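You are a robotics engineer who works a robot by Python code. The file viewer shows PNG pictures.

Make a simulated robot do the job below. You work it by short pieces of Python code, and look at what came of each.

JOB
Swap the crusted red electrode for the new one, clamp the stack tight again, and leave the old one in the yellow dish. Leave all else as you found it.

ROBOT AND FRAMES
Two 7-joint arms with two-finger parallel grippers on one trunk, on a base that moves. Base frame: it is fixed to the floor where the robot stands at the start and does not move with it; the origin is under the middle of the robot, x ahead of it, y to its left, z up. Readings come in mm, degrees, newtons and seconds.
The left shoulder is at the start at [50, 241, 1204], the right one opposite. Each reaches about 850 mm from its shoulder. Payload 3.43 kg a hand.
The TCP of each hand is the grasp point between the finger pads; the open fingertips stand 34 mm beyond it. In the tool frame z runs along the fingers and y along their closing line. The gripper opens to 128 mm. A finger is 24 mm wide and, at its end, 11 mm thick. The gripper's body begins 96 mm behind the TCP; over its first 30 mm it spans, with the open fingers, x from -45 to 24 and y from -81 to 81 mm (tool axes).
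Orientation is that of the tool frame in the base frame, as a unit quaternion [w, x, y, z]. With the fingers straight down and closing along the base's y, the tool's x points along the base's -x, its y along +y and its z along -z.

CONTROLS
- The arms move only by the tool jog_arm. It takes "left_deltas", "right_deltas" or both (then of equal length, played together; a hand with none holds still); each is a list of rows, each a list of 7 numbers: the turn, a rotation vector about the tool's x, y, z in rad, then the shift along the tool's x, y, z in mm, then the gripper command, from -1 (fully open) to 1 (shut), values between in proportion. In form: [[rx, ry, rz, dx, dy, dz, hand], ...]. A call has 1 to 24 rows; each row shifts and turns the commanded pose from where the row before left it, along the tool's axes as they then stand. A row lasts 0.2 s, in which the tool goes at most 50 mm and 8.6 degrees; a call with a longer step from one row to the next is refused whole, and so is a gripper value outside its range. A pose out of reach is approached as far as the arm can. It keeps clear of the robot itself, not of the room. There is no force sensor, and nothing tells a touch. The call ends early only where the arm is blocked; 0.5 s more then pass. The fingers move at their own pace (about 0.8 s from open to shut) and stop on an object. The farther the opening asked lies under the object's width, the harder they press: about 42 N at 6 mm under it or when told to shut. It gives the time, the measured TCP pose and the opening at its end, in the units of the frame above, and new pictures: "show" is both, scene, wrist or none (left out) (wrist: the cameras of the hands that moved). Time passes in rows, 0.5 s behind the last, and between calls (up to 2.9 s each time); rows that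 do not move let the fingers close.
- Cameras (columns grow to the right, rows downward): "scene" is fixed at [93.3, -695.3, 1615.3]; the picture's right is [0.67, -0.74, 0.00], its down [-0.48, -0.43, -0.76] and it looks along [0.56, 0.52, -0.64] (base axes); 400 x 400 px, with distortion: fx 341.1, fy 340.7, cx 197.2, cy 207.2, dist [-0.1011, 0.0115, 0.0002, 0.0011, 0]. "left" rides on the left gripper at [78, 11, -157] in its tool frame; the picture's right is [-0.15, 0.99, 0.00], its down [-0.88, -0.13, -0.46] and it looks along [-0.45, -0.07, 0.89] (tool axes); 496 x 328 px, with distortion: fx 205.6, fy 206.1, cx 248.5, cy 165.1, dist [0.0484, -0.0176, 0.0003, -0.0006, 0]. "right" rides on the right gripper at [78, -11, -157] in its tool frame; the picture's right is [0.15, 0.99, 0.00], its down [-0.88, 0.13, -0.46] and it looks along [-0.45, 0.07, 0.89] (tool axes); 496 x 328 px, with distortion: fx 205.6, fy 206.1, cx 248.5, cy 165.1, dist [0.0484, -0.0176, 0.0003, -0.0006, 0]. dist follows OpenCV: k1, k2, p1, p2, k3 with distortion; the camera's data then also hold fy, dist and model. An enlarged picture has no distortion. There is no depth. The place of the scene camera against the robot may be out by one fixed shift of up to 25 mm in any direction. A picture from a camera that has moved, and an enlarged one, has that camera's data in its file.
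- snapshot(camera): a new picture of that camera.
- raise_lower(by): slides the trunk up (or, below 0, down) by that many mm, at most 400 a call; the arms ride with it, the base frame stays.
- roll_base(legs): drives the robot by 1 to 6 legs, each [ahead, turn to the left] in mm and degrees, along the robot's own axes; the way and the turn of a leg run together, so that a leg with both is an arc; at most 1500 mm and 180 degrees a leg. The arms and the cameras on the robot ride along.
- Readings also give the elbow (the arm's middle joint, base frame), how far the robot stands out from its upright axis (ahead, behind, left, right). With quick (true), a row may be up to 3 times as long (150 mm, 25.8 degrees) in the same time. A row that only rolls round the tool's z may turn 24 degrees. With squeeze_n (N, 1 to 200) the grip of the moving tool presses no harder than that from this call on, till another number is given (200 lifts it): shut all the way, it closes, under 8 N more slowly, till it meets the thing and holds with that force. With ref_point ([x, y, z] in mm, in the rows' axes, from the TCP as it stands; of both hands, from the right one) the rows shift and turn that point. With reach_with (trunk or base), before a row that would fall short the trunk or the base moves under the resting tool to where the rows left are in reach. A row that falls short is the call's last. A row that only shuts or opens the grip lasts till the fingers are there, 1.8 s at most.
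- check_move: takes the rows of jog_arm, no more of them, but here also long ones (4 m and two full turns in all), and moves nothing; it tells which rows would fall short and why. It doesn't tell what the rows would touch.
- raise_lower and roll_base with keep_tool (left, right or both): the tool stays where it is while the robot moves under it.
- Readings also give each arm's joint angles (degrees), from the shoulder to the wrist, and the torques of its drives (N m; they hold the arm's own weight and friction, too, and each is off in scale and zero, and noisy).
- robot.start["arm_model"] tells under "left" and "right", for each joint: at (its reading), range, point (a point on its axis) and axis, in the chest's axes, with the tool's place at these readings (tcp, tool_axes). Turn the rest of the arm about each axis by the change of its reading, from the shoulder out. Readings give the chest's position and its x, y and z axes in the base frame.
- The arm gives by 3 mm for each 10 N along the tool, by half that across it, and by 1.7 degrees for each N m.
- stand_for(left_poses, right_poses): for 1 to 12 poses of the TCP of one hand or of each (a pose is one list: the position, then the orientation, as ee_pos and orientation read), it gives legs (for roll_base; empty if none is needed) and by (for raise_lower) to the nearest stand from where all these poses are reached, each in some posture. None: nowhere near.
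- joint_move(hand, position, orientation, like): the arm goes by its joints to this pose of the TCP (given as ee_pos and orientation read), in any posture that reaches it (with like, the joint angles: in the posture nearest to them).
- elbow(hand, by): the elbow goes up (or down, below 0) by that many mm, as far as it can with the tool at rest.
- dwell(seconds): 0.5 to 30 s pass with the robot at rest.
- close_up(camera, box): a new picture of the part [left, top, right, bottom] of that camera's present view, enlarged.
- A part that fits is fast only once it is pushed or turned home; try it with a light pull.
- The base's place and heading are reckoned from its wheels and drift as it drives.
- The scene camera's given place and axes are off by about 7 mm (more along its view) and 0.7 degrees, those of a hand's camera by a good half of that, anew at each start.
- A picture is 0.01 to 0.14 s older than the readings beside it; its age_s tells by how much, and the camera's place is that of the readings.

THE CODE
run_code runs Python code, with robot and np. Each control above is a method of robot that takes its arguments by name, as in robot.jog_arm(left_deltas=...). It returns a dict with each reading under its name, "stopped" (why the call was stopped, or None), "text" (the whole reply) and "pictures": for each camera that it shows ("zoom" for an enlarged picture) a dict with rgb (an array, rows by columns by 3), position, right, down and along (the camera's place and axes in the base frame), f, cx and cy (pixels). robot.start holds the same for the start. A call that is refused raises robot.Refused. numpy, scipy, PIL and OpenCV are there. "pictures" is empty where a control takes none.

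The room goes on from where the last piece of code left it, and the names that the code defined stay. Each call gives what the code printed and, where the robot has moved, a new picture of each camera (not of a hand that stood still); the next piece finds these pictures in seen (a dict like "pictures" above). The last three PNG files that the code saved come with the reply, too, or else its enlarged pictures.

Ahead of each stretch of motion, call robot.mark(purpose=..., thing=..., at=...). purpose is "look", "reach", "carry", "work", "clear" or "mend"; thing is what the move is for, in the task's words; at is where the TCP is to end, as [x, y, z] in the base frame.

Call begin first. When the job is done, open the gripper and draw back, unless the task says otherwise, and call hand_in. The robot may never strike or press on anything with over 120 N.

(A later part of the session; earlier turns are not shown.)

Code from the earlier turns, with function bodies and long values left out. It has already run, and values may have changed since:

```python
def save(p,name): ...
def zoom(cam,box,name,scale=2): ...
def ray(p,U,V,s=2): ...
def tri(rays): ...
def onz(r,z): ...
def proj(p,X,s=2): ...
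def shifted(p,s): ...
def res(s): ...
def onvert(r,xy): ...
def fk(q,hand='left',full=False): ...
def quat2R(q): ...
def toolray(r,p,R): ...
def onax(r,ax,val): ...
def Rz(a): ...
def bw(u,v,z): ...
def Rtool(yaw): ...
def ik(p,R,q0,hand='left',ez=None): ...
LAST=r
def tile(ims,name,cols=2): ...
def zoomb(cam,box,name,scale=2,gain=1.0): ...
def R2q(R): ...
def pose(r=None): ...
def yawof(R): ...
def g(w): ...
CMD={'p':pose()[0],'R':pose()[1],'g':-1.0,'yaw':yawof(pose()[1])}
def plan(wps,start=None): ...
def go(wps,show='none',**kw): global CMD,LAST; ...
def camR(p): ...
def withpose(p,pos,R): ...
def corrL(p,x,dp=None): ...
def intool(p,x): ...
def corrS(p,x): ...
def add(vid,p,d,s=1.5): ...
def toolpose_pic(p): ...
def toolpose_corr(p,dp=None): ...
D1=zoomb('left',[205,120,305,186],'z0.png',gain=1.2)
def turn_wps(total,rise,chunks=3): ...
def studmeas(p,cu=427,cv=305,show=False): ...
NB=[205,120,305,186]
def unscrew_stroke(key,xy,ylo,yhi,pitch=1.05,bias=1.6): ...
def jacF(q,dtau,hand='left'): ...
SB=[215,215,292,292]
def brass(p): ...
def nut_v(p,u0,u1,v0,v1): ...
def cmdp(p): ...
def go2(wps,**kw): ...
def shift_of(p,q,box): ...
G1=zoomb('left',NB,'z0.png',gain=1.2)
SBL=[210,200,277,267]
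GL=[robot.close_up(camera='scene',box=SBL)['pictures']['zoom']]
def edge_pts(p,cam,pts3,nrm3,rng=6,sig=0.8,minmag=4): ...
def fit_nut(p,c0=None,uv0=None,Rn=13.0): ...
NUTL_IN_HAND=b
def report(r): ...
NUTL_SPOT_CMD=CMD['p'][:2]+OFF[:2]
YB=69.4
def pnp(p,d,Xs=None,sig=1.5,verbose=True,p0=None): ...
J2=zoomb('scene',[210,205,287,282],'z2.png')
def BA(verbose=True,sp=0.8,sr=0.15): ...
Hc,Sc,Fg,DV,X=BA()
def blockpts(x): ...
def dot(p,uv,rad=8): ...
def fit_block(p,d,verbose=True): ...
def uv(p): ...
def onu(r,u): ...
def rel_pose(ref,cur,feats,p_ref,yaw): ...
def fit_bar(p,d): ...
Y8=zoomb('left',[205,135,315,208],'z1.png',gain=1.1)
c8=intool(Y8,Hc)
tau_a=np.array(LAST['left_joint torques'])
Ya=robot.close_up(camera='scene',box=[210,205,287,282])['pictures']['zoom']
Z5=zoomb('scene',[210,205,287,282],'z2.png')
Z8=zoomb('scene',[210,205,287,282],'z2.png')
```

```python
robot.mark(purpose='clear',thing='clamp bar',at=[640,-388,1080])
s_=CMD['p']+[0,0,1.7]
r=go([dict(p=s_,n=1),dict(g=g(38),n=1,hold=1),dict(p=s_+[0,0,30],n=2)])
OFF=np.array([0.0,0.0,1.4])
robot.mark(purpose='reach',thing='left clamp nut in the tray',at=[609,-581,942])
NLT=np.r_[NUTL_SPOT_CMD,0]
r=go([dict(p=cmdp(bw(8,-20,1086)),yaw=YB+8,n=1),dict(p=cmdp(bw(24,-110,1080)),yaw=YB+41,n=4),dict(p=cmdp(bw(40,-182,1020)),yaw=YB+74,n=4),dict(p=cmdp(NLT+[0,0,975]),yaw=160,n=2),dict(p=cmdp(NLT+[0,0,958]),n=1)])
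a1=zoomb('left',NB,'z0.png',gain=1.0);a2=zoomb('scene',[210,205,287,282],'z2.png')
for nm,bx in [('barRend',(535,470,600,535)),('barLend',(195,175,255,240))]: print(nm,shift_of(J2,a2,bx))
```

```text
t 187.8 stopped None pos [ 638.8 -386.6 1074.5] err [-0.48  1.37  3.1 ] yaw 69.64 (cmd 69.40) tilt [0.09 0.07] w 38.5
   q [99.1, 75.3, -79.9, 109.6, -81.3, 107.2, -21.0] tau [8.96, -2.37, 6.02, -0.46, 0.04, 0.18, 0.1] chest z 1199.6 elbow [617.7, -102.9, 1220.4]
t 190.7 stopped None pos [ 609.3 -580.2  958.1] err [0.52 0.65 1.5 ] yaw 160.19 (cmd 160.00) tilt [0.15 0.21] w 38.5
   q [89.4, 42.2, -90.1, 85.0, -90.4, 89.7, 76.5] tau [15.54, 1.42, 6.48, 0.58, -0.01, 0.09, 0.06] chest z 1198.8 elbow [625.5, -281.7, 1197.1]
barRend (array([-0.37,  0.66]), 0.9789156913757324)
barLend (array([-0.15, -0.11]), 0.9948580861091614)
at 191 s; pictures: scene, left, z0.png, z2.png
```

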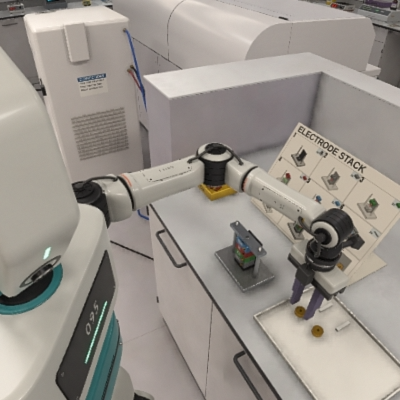

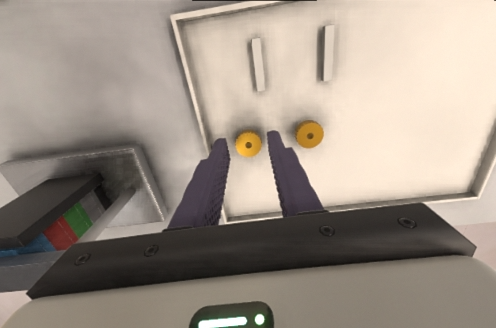

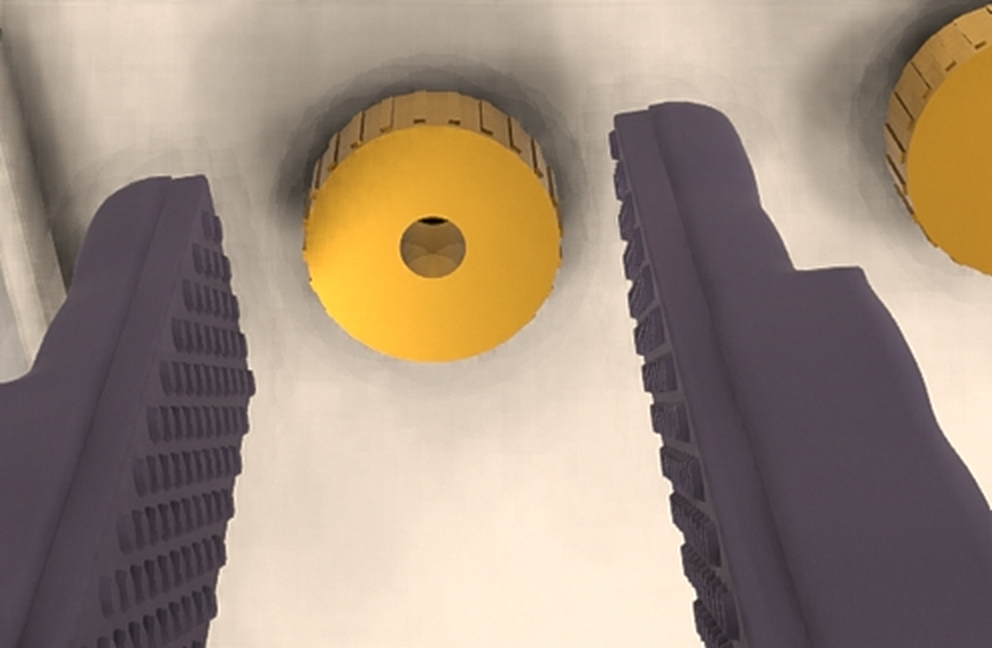

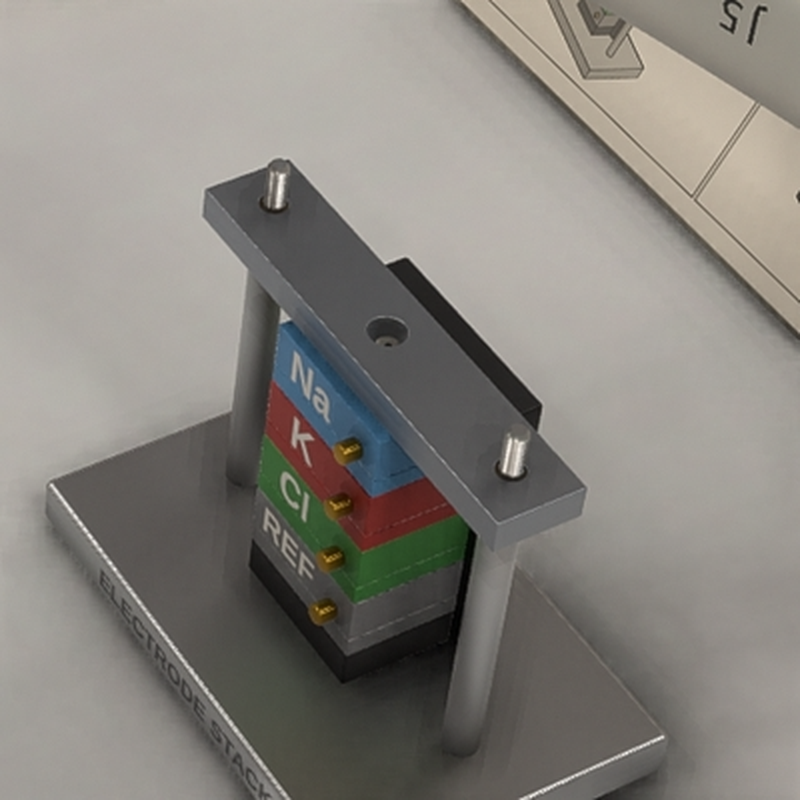

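```python
for nm,p,q in [('D1',D1,(427,308)),('G1',G1,(426,306)),('Lheld',NUTL_IN_HAND,(426,297)),('a1',a1,(433,247))]:
    print(nm,fit_nut(p,uv0=q,Rn=12.92) if nm!='a1' else fit_nut(p,c0=onax(ray(intool(p,Hc),*q),2,39),Rn=12.92))
n1=fit_nut(a1,c0=onax(ray(intool(a1,Hc),433,247),2,39),Rn=12.92)[0]
dz=n1[2]-22.8;assert 13<dz<19
r=go([dict(p=CMD['p']+CMD['R']@[n1[0],n1[1]+0.1,dz],n=2,g=g(34)),dict(g=1.0,n=1,hold=1)])
a3=zoomb('left',NB,'z0.png',gain=1.0);print(fit_nut(a3,uv0=(427,302),Rn=12.92))
```

```text
D1 (array([-0.89, -0.09, 22.99,  3.34]), 0.01464805410586667)
G1 (array([-0.39, -0.12, 22.24,  3.34]), 0.04010405063463818)
Lheld (array([ 0.24, -0.05, 22.99,  3.35]), 0.01205264152361396)
a1 (array([-1.17,  0.4 , 38.92,  3.37]), 0.03412951246746787)
t 192.2 stopped None pos [ 609.7 -579.4  940.9] err [2.19 1.52 0.42] yaw 160.19 (cmd 160.00) tilt [0.15 0.21] w 24.4
   q [87.8, 42.1, -90.7, 85.1, -91.5, 88.0, 76.6] tau [15.89, 1.22, 6.42, 0.23, -0.01, 0.17, 0.08] chest z 1198.8 elbow [621.6, -281.0, 1190.9]
(array([-0.51, -0.08, 22.53,  3.37]), 0.033488464226398396)
at 192 s; pictures: scene, left, z0.png
```

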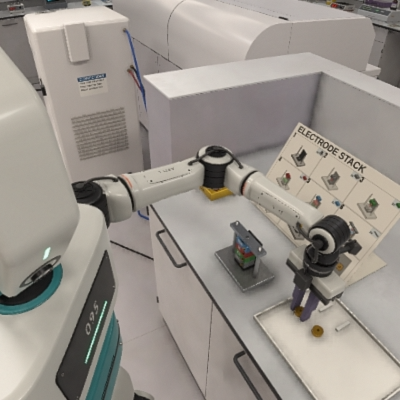

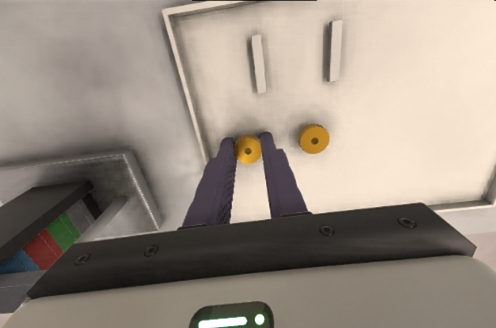

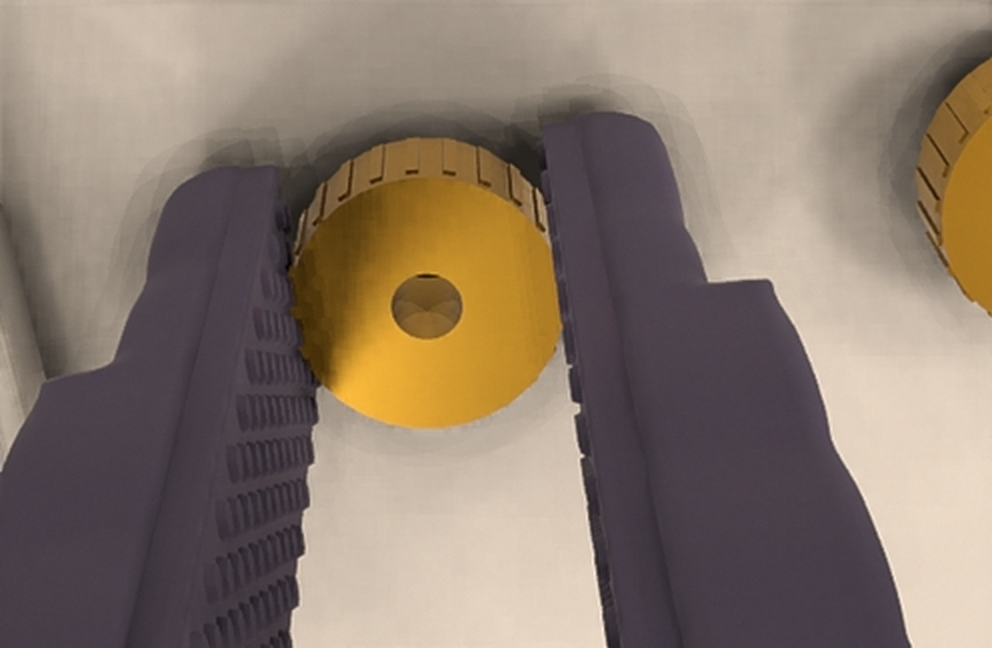

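```python
nin=fit_nut(a3,uv0=(427,302),Rn=12.92)[0]
robot.mark(purpose='carry',thing='left clamp nut onto its stud',at=[658,-339,1059])
SLW=np.r_[X['stL'][:2],0]-Rtool(262)@[nin[0],nin[1],0]
r=go([dict(p=CMD['p']+[0,0,18],n=1),dict(p=cmdp(bw(40,-180,1025)),yaw=176,n=2),dict(p=cmdp(bw(30,-125,1086)),yaw=200,n=3),dict(p=cmdp(bw(8,25,1092)),yaw=242,n=5),dict(p=cmdp(SLW+[0,0,1084]),yaw=258,n=2),dict(p=cmdp(SLW+[0,0,1074]),yaw=262,n=2)])
b1_=zoomb('left',NB,'z0.png',gain=1.2);b2_=zoomb('scene',SBL,'z2.png',gain=1.2);b3_=zoomb('left',[170,85,330,230],'z1.png',gain=1.0)
```

```text
t 195.7 stopped None pos [ 658.  -338.7 1074.6] err [0.3 0.  2. ] yaw -97.87 (cmd 262.00) tilt [-0.14  0.33] w 24.4
   q [101.3, 83.9, -82.0, 111.0, -81.6, 107.7, 164.1] tau [7.69, -3.23, 6.09, -0.23, 0.07, 0.3, 0.01] chest z 1203.3 elbow [599.8, -59.8, 1217.2]
at 196 s; pictures: scene, left, z0.png, z2.png, z1.png
```

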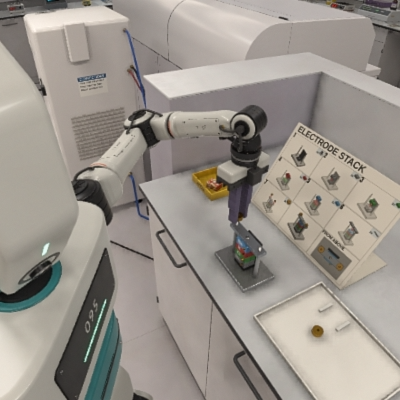

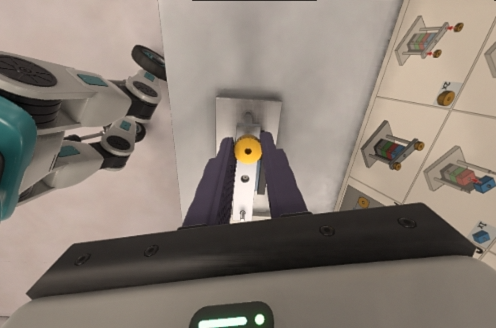

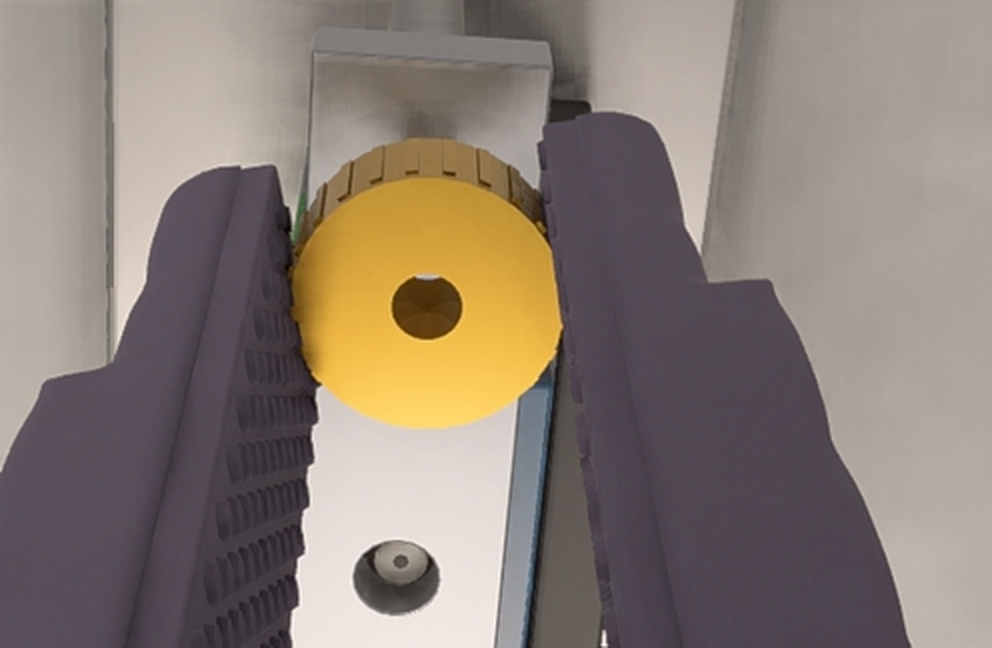

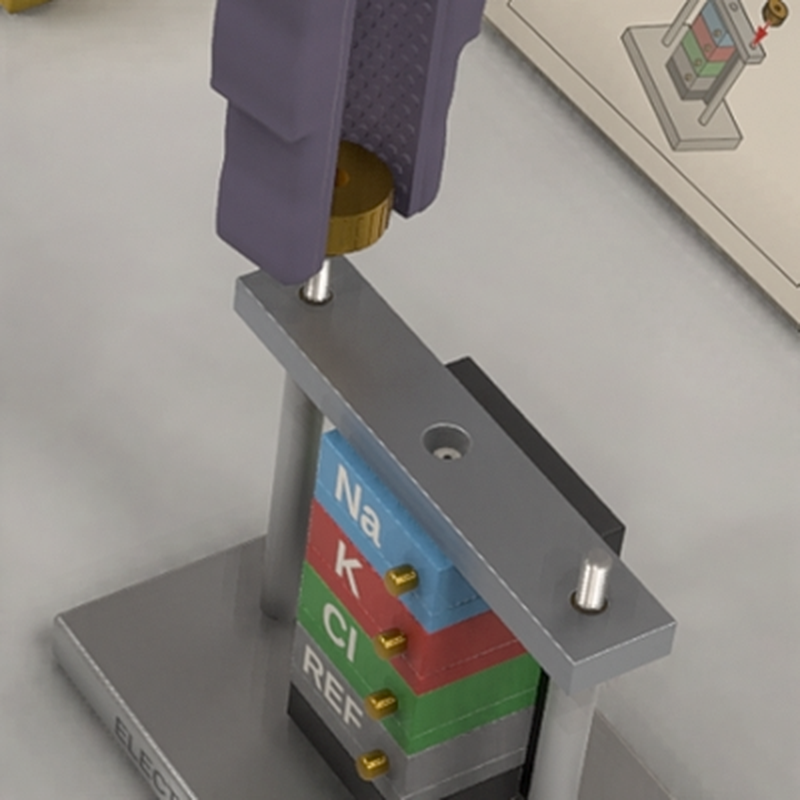

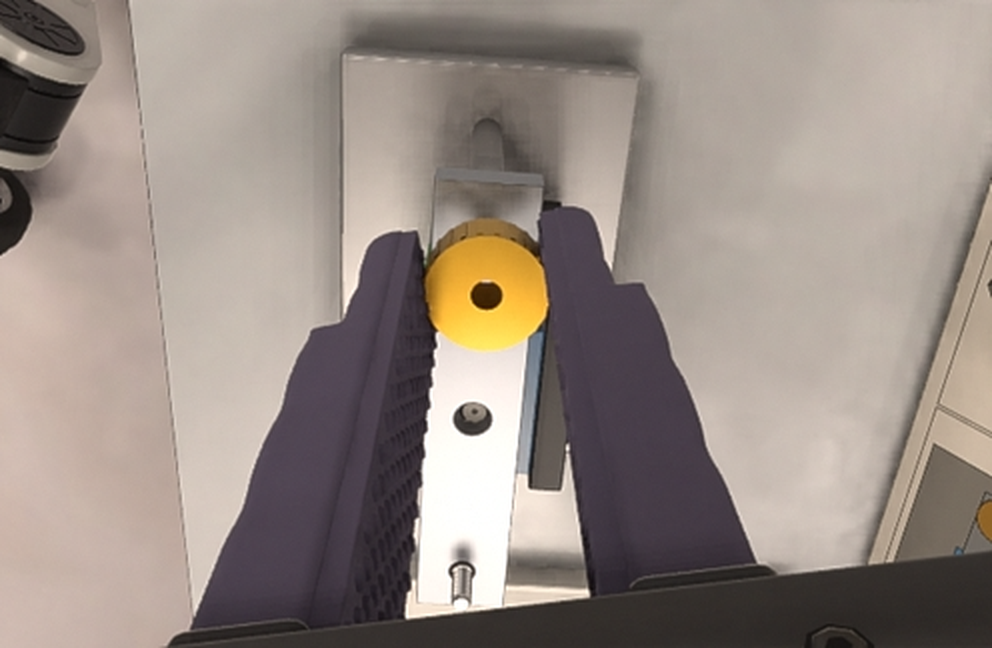

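```python
Xs=dict(X);Xs['barBLt']=X['barFLt']+(X['barBRt']-X['barFRt']);Xs['barBLb']=Xs['barBLt']-[0,0,9.37]
def stud_in_tool(p,d,key,p0):
    pt,Rt=pnp(p,d,Xs,p0=p0);s=Rt.T@(X[key]-pt);print('   ',key,'in tool',s,'tilt',np.degrees(Rt[:2,2]));return s,pt,Rt
yy=CMD['yaw'];CMD['yaw']=263
s0=stud_in_tool(NUTL_IN_HAND,dict(barFLt=(313,83),barBLt=(566,104),barFLb=(316,57),barBLb=(562,76),nipNa=(390,609)),'stL',np.r_[X['stL'][:2],1062])
CMD['yaw']=yy
s1=stud_in_tool(b1_,dict(barFLt=(313,52),barBLt=(551,68),barFLb=(316,28),barBLb=(547,42),hole=(396,577)),'stL',CMD['p']+OFF)
s2=stud_in_tool(b3_,dict(barFLt=(436,178),barBLt=(543,186),plFL=(342,54),plBL=(640,76),hole=(472,418),stR=(461,604),wallBR=(560,489),wallFR=(528,488)),'stL',CMD['p']+OFF)
print(fit_nut(b1_,uv0=(427,306),Rn=12.92))
```

```text
pnp pos [ 657.4  -339.57 1060.47] minus cmd [ -0.3   -0.86 -12.13] rot [-0.22  0.03  0.1 ] sd [0.24 0.35 1.09 0.23 0.2  0.18] 
  res [ 2.3 -0.9 -4.6  0.5  4.1 -2.7 -5.7  0.4  1.1  3.3]
    stL in tool [ 0.5   0.11 31.21] tilt [-0.02 -0.22]
pnp pos [ 657.84 -339.62 1072.4 ] minus cmd [ 0.15 -0.91 -0.2 ] rot [-0.13  0.01 -0.03] sd [0.23 0.29 0.82 0.21 0.2  0.16] 
  res [ 1.3 -0.8 -2.4  0.2  2.9 -1.9 -2.7  0.9  0.7  1.7]
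    stL in tool [ 0.47 -0.36 43.13] tilt [-0.01 -0.13]
pnp pos [ 657.81 -339.42 1073.98] minus cmd [ 0.11 -0.71  1.38] rot [0.04 0.06 0.27] sd [0.3  0.39 0.7  0.16 0.15 0.16] 
  res [ 0.8 -0.1  0.1  0.2 -1.5  2.2  0.4 -2.2  0.7  0.  -1.4 -1.9 -0.2  1.   0.6  0.6]
    stL in tool [ 0.16 -0.24 44.72] tilt [-0.06  0.04]
(array([-0.56, -0.07, 22.52,  3.34]), 0.024373510716794167)
at 196 s; pictures: none, as the robot has not moved
```

```python
tau_a=np.array(LAST['left_joint torques'])
c=CMD['R']@[0.72,-0.3,0]
r=go([dict(p=CMD['p']+c+[0,0,-3],n=1),dict(p=CMD['p']+c+[0,0,-10],n=3)])
print('force',jacF(LAST['left_joint angles'],np.array(LAST['left_joint torques'])-tau_a))
c1_=zoomb('left',NB,'z0.png',gain=1.2);c2_=zoomb('scene',SBL,'z2.png',gain=1.2)
print(fit_nut(c1_,uv0=(427,306),Rn=12.92),[nut_v(p,356,384,120,330) for p in (b2_,c2_,GL[-1],GL[-2],GL[0])])
```

```text
t 196.8 stopped None pos [ 659.1 -335.5 1064.8] err [1.6  2.45 2.2 ] yaw -97.95 (cmd 262.00) tilt [-0.15  0.17] w 24.4
   q [100.2, 84.7, -82.5, 111.7, -82.4, 106.1, 163.7] tau [7.6, -1.69, 5.83, -0.17, 0.05, 0.19, 0.03] chest z 1203.3 elbow [596.2, -53.8, 1214.0]
force [-1.9   2.04  0.21]
(array([-0.55, -0.07, 22.49,  3.34]), 0.03520279603717791) [197.19, 227.42, 238.39, 248.46, 258.05]
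at 197 s; pictures: scene, left, z0.png, z2.png
```

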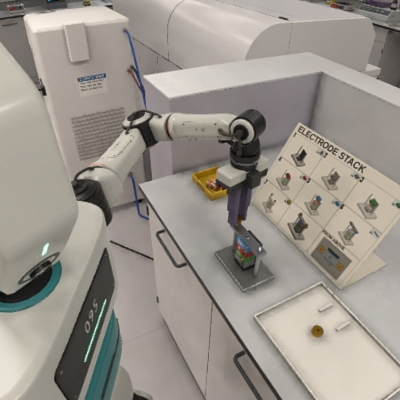

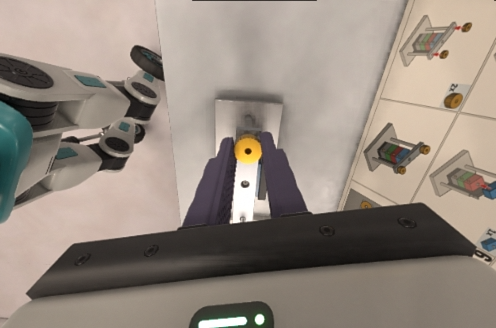

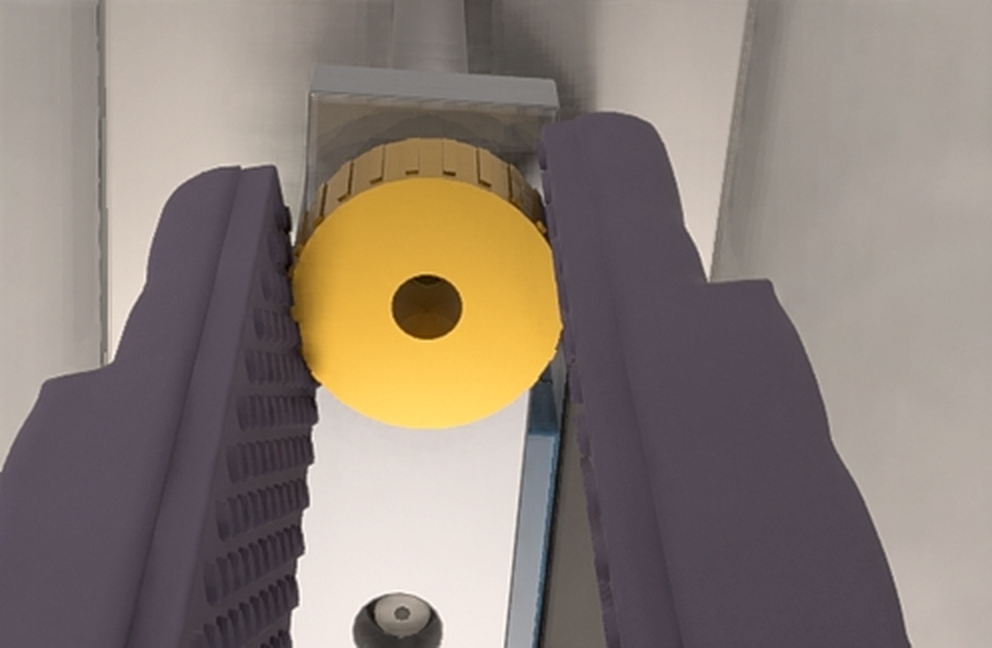

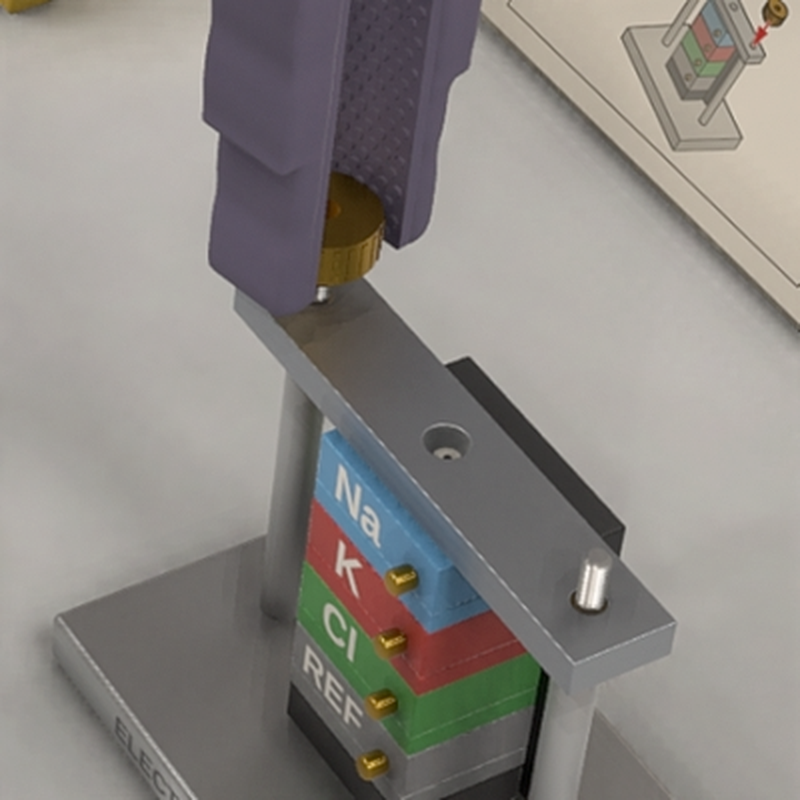

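```python
tau_a=np.array(LAST['left_joint torques'])
r=go([dict(p=CMD['p']+[0,0,-7.5]+CMD['R']@[-0.15,0.1,0],n=3)])
print('force',jacF(LAST['left_joint angles'],np.array(LAST['left_joint torques'])-tau_a))
c3_=zoomb('left',NB,'z0.png',gain=1.2);c4_=zoomb('scene',SBL,'z2.png',gain=1.2)
print(fit_nut(c3_,uv0=(427,306),Rn=12.92),[nut_v(p,356,384,120,330) for p in (c2_,c4_,GL[-1],GL[-2],GL[0])])
```

```text
t 197.6 stopped None pos [ 659.5 -337.8 1058.5] err [1.92 0.31 3.4 ] yaw -97.95 (cmd 262.00) tilt [-0.15  0.17] w 24.4
   q [99.5, 84.9, -82.8, 111.9, -82.7, 105.2, 163.6] tau [5.72, -1.95, 4.81, -0.1, 0.13, 0.15, 0.01] chest z 1203.4 elbow [594.3, -57.2, 1216.1]
force [ 0.67 -0.61 -5.15]
(array([-0.54, -0.06, 22.56,  3.34]), 0.01417713248976904) [227.42, 247.44, 238.39, 248.46, 258.05]
at 198 s; pictures: scene, left, z0.png, z2.png
```

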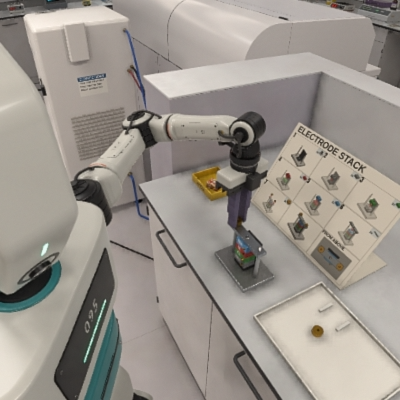

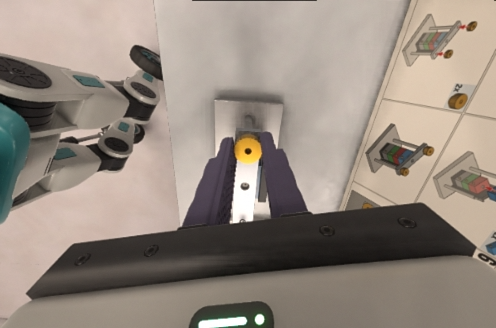

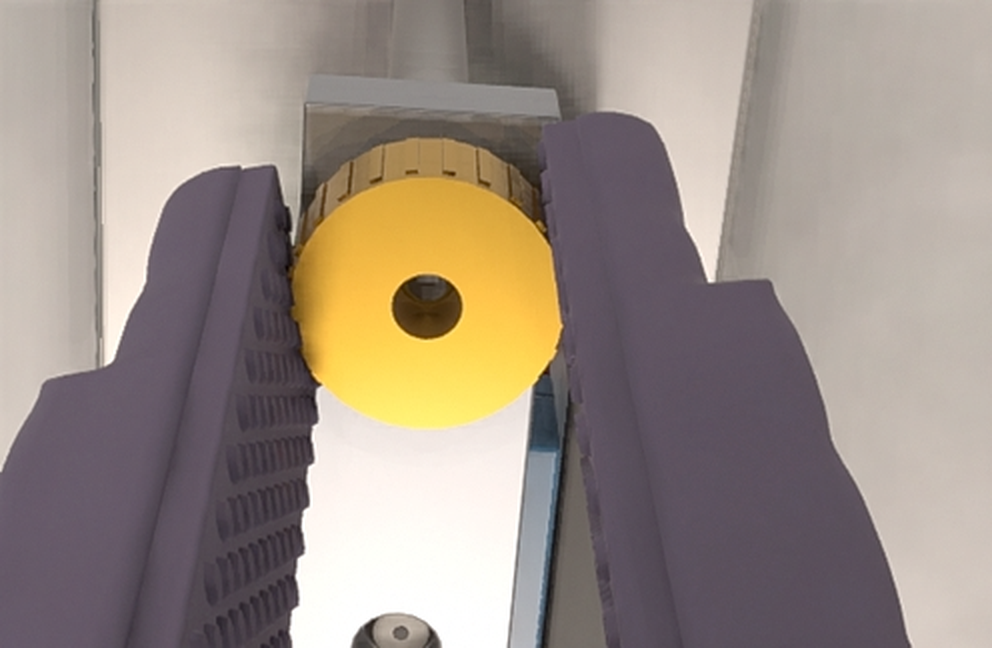

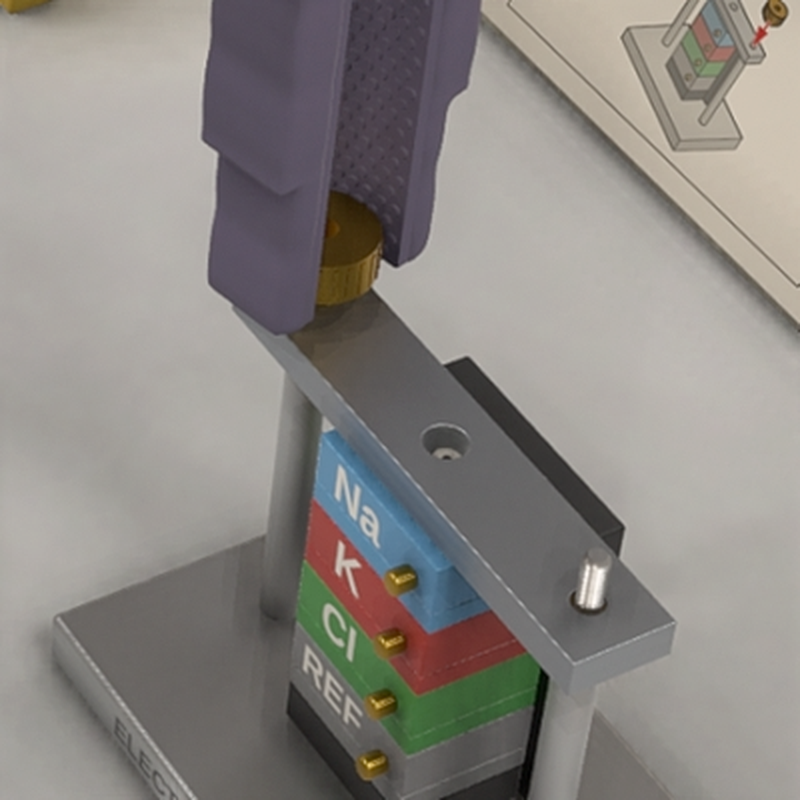

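```python
robot.mark(purpose='work',thing='left clamp nut: screw down',at=[658,-339,1055])
XYL2=CMD['p'][:2]+(CMD['R']@[-0.45,0,0])[:2]
ZC=CMD['p'][2]   # commanded height with the light press, at 0 degrees screwed
r=go([dict(yaw=-67,p=np.r_[XYL2,ZC-0.9],astep=22)])
scr={'L':329}
d1_=zoomb('left',NB,'z0.png',gain=1.2);d2_=zoomb('scene',SBL,'z2.png',gain=1.2)
print(fit_nut(d1_,uv0=(427,306),Rn=12.92),studmeas(c3_),studmeas(d1_))
print('force',jacF(LAST['left_joint angles'],np.array(LAST['left_joint torques'])-tau_a))
```

```text
t 201.0 stopped None pos [ 658.1 -336.7 1058.5] err [0.58 1.86 4.3 ] yaw -66.59 (cmd -67.00) tilt [-0.09 -0.35] w 24.4
   q [94.1, 85.1, -76.9, 112.2, -82.9, 105.4, -165.0] tau [5.48, -1.45, 4.49, 0.29, 0.07, 0.17, 0.02] chest z 1202.9 elbow [597.7, -52.8, 1210.9]
(array([-0.62, -0.07, 22.59,  3.34]), 0.03695539953436988) (np.float64(436.5), np.float64(280.5), 'bottom', np.float64(281.5), 'n', 1) (np.float64(436.0), np.float64(284.2), 'bottom', np.float64(293.5), 'n', 61)
force [-0.61 -0.25 -5.52]
at 201 s; pictures: scene, left, z0.png, z2.png
```

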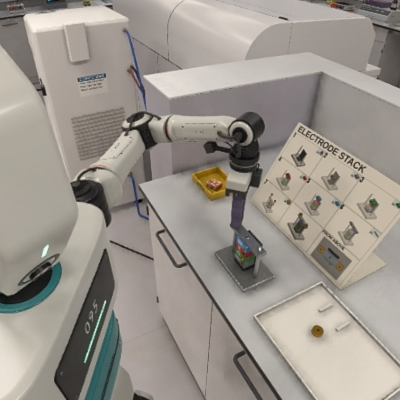

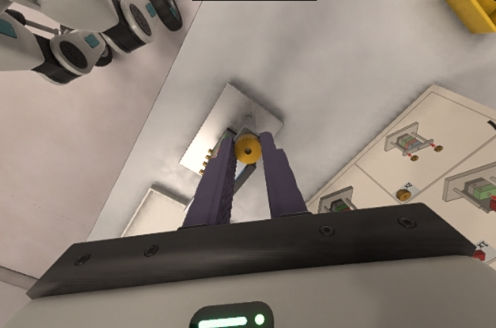

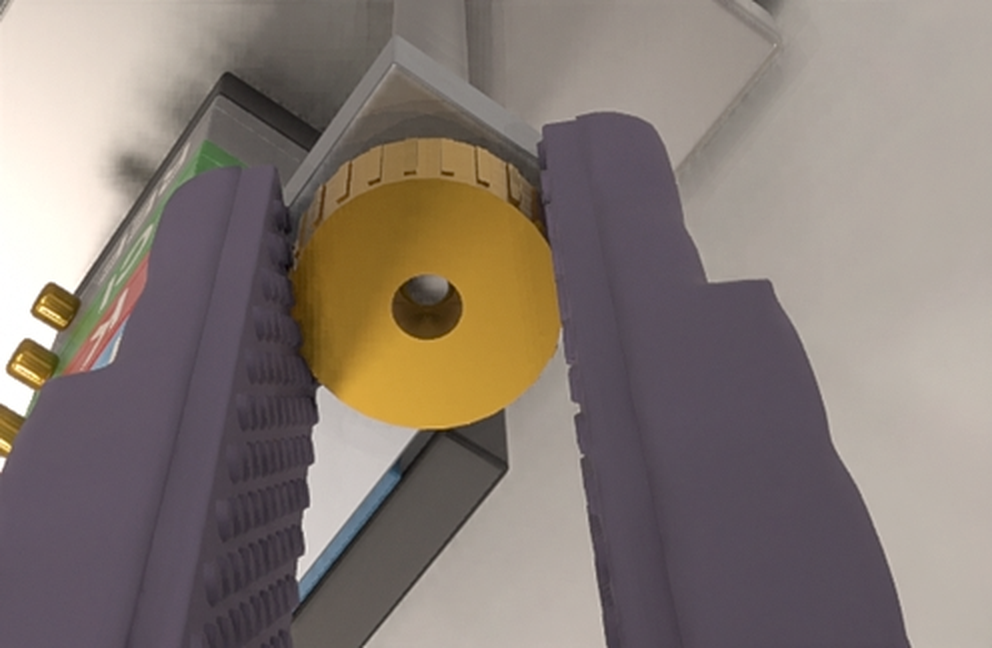

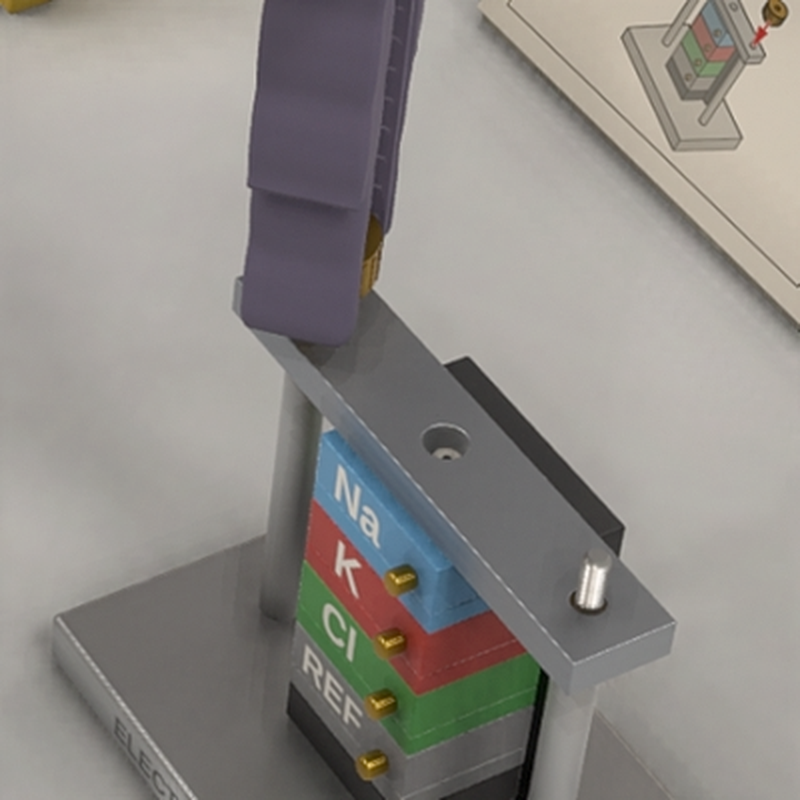

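```python
def regrip(key,xy,zc,yhi,press=1.7):
    z=zc+press-scr[key]/360
    go([dict(g=g(37),p=np.r_[xy,z],n=1,hold=2),dict(yaw=yhi,astep=23.5),dict(g=1.0,n=1,hold=1)])
    a=robot.close_up(camera='left',box=NB)['pictures']['zoom']
    s=robot.close_up(camera='scene',box=SBL if key=='L' else SB)['pictures']['zoom']
    nv=nut_v(s,356,384,120,330) if key=='L' else nut_v(s,484,516,240,410)
    print('   screwed',scr[key],'nut_v',nv,'in hand',fit_nut(a,uv0=(427,304),Rn=12.92)[0],'stud',studmeas(a))
    return a,s
def screw(key,xy,zc,deg,press=1.7,astep=23.5,hold=0):
    scr[key]+=deg
    go([dict(yaw=CMD['yaw']-deg,p=np.r_[xy,zc+press-0.6-scr[key]/360],astep=astep,hold=hold)])
    return zoomb('left',NB,'z0.png',gain=1.2)
for k in range(2):
    a,s=regrip('L',XYL2,ZC,262)
    b=screw('L',XYL2,ZC,329);print('   stud',studmeas(b))
    assert not LAST['stopped']
d2_=zoomb('scene',SBL,'z2.png',gain=1.2)
```

```text
t 205.7 stopped None pos [ 658.7 -337.9 1057. ] err [1.18 0.66 1.11] yaw -97.70 (cmd 262.00) tilt [-0.09 -0.08] w 24.7
   q [90.4, 85.0, -73.2, 112.1, -83.2, 105.8, 163.9] tau [8.06, 0.65, 6.15, -0.57, -0.08, 0.19, 0.02] chest z 1202.9 elbow [597.5, -58.1, 1211.3]
   screwed 329 nut_v 250.22 in hand [-0.77 -0.06 21.25  3.34] stud (np.float64(428.9), np.float64(290.2), 'bottom', np.float64(297.5), 'n', 90)
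t 208.9 stopped None pos [ 658.4 -338.1 1055.9] err [0.88 0.46 1.53] yaw -66.90 (cmd -67.00) tilt [0. 0.] w 24.7
   q [87.4, 85.0, -70.4, 112.3, -83.6, 105.7, -165.1] tau [6.39, 0.93, 5.49, 0.13, -0.07, 0.49, 0.01] chest z 1203.2 elbow [597.5, -58.1, 1211.3]
   stud (np.float64(431.7), np.float64(294.7), 'bottom', np.float64(309.5), 'n', 158)
t 214.1 stopped None pos [ 658.8 -337.9 1056.1] err [1.28 0.66 1.13] yaw -97.87 (cmd 262.00) tilt [0. 0.] w 24.8
   q [88.7, 84.8, -71.4, 112.2, -83.4, 106.1, 163.9] tau [7.79, 0.43, 6.04, -0.24, 0.26, 0.06, -0.04] chest z 1201.4 elbow [594.6, -53.7, 1210.7]
   screwed 658 nut_v 253.16 in hand [-0.92 -0.05 21.37  3.34] stud (np.float64(427.7), np.float64(296.2), 'bottom', np.float64(307.5), 'n', 204)
t 217.4 stopped None pos [ 658.  -335.5 1055.6] err [0.48 3.06 2.14] yaw -66.59 (cmd -67.00) tilt [0. 0.] w 24.8
   q [75.1, 84.4, -57.6, 112.3, -84.5, 106.9, -164.9] tau [7.26, 3.93, 5.5, -0.3, -0.14, -0.18, 0.14] chest z 1203.7 elbow [598.8, -57.2, 1202.5]
   stud (np.float64(428.5), np.float64(300.0), 'bottom', np.float64(319.5), 'n', 264)
at 217 s; pictures: scene, left, z0.png, z2.png
```

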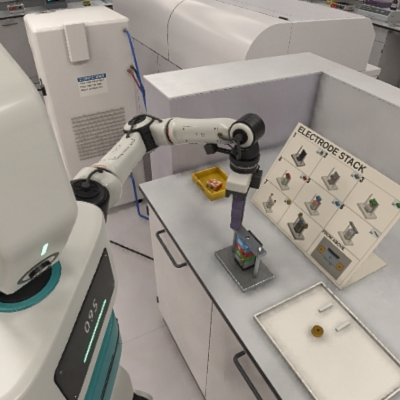

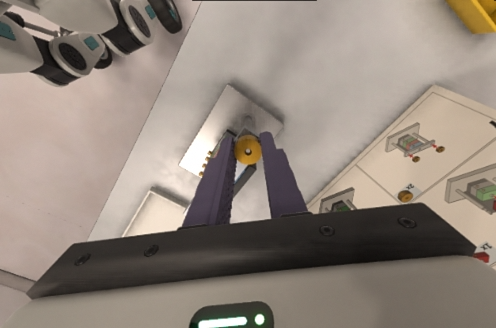

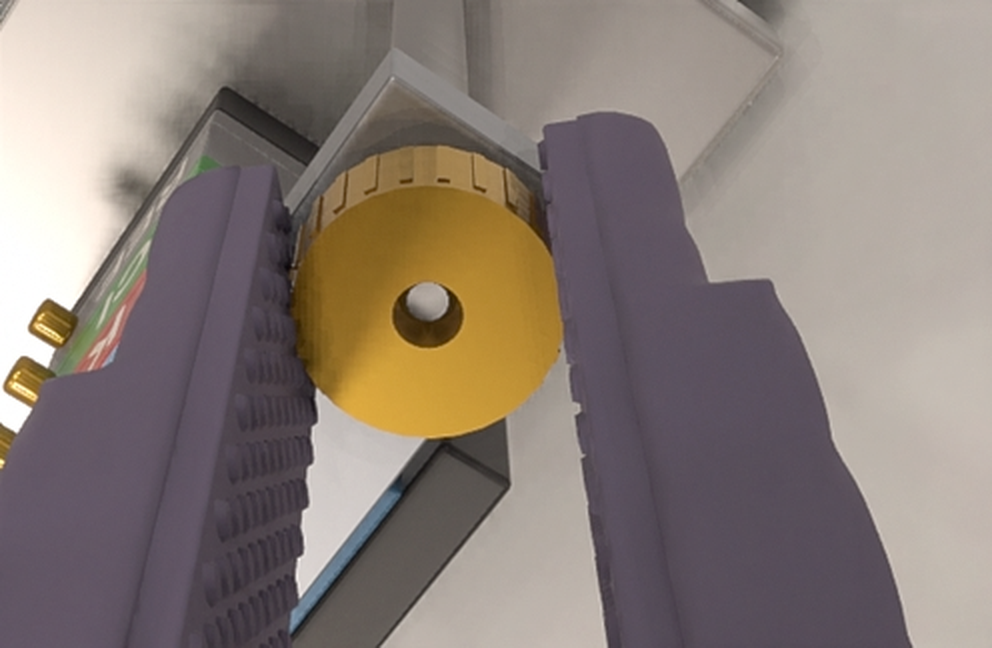

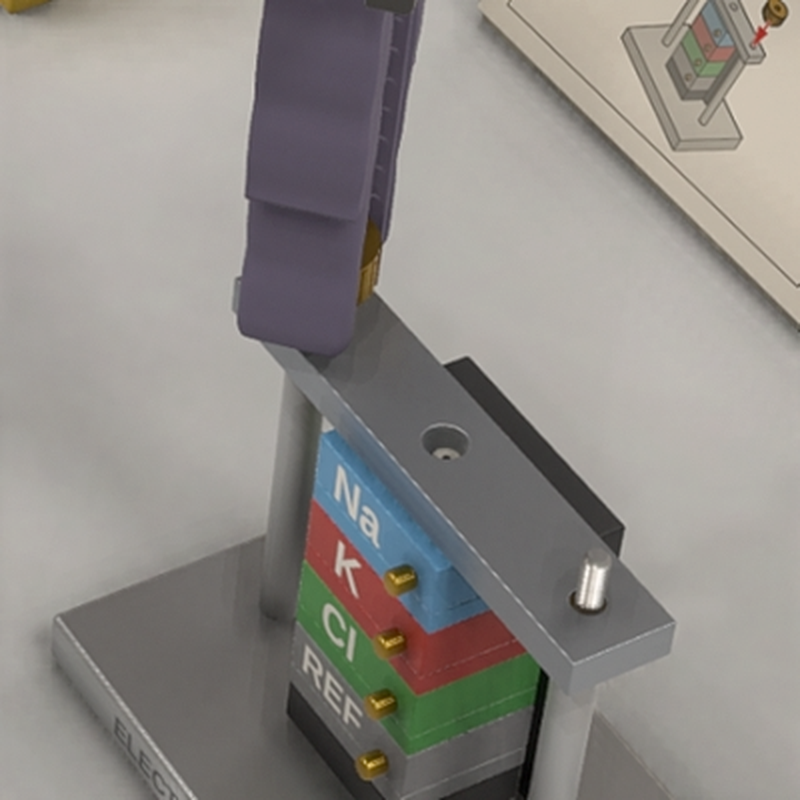

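```python
ZC+=0.9;XYL2=XYL2+(Rtool(262)@[-0.4,0,0])[:2]
a,s=regrip('L',XYL2,ZC,262)
b=screw('L',XYL2,ZC,329);print('   stud',studmeas(b))
e0,s=regrip('L',XYL2,ZC,262)
print([nut_v(p,356,384,120,330) for p in GL])
e0=zoomb('left',NB,'z1.png',gain=1.2);d2_=zoomb('scene',SBL,'z2.png',gain=1.2)
```

```text
t 222.1 stopped None pos [ 657.1 -337.3 1056.2] err [-0.36  1.65  1.24] yaw -97.70 (cmd 262.00) tilt [ 0.16 -0.01] w 24.5
   q [68.1, 84.1, -50.4, 112.8, -85.2, 107.1, 164.4] tau [8.01, 5.7, 5.95, -0.33, 0.06, 0.42, 0.05] chest z 1206.5 elbow [596.9, -59.2, 1203.3]
   screwed 987 nut_v 256.84 in hand [-0.32 -0.03 22.17  3.34] stud (np.float64(426.4), np.float64(292.4), 'bottom', np.float64(309.5), 'n', 299)
t 225.3 stopped None pos [ 658.  -338.5 1055.9] err [0.54 0.45 2.46] yaw -66.74 (cmd -67.00) tilt [0.13 0.19] w 24.5
   q [61.7, 83.6, -44.0, 112.9, -86.0, 107.6, -164.8] tau [6.82, 7.26, 5.38, 0.29, 0.17, 0.17, 0.13] chest z 1208.8 elbow [598.1, -58.0, 1200.1]
   stud (np.float64(426.5), np.float64(295.8), 'bottom', np.float64(315.5), 'n', 315)
t 230.5 stopped None pos [ 658.  -338.8 1056. ] err [0.54 0.15 1.96] yaw -97.54 (cmd 262.00) tilt [ 0.16 -0.01] w 24.0
   q [58.7, 83.4, -41.2, 112.9, -86.3, 107.6, 164.5] tau [8.3, 7.83, 6.22, -0.29, -0.13, 0.29, 0.03] chest z 1211.2 elbow [598.1, -58.0, 1200.1]
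   screwed 1316 nut_v 260.09 in hand [ 0.02 -0.03 22.27  3.34] stud (np.float64(425.9), np.float64(292.2), 'bottom', np.float64(311.5), 'n', 333)
[258.05, 255.77, 252.27, 248.46, 238.39]
at 231 s; pictures: scene, left, z0.png, z1.png, z2.png
```

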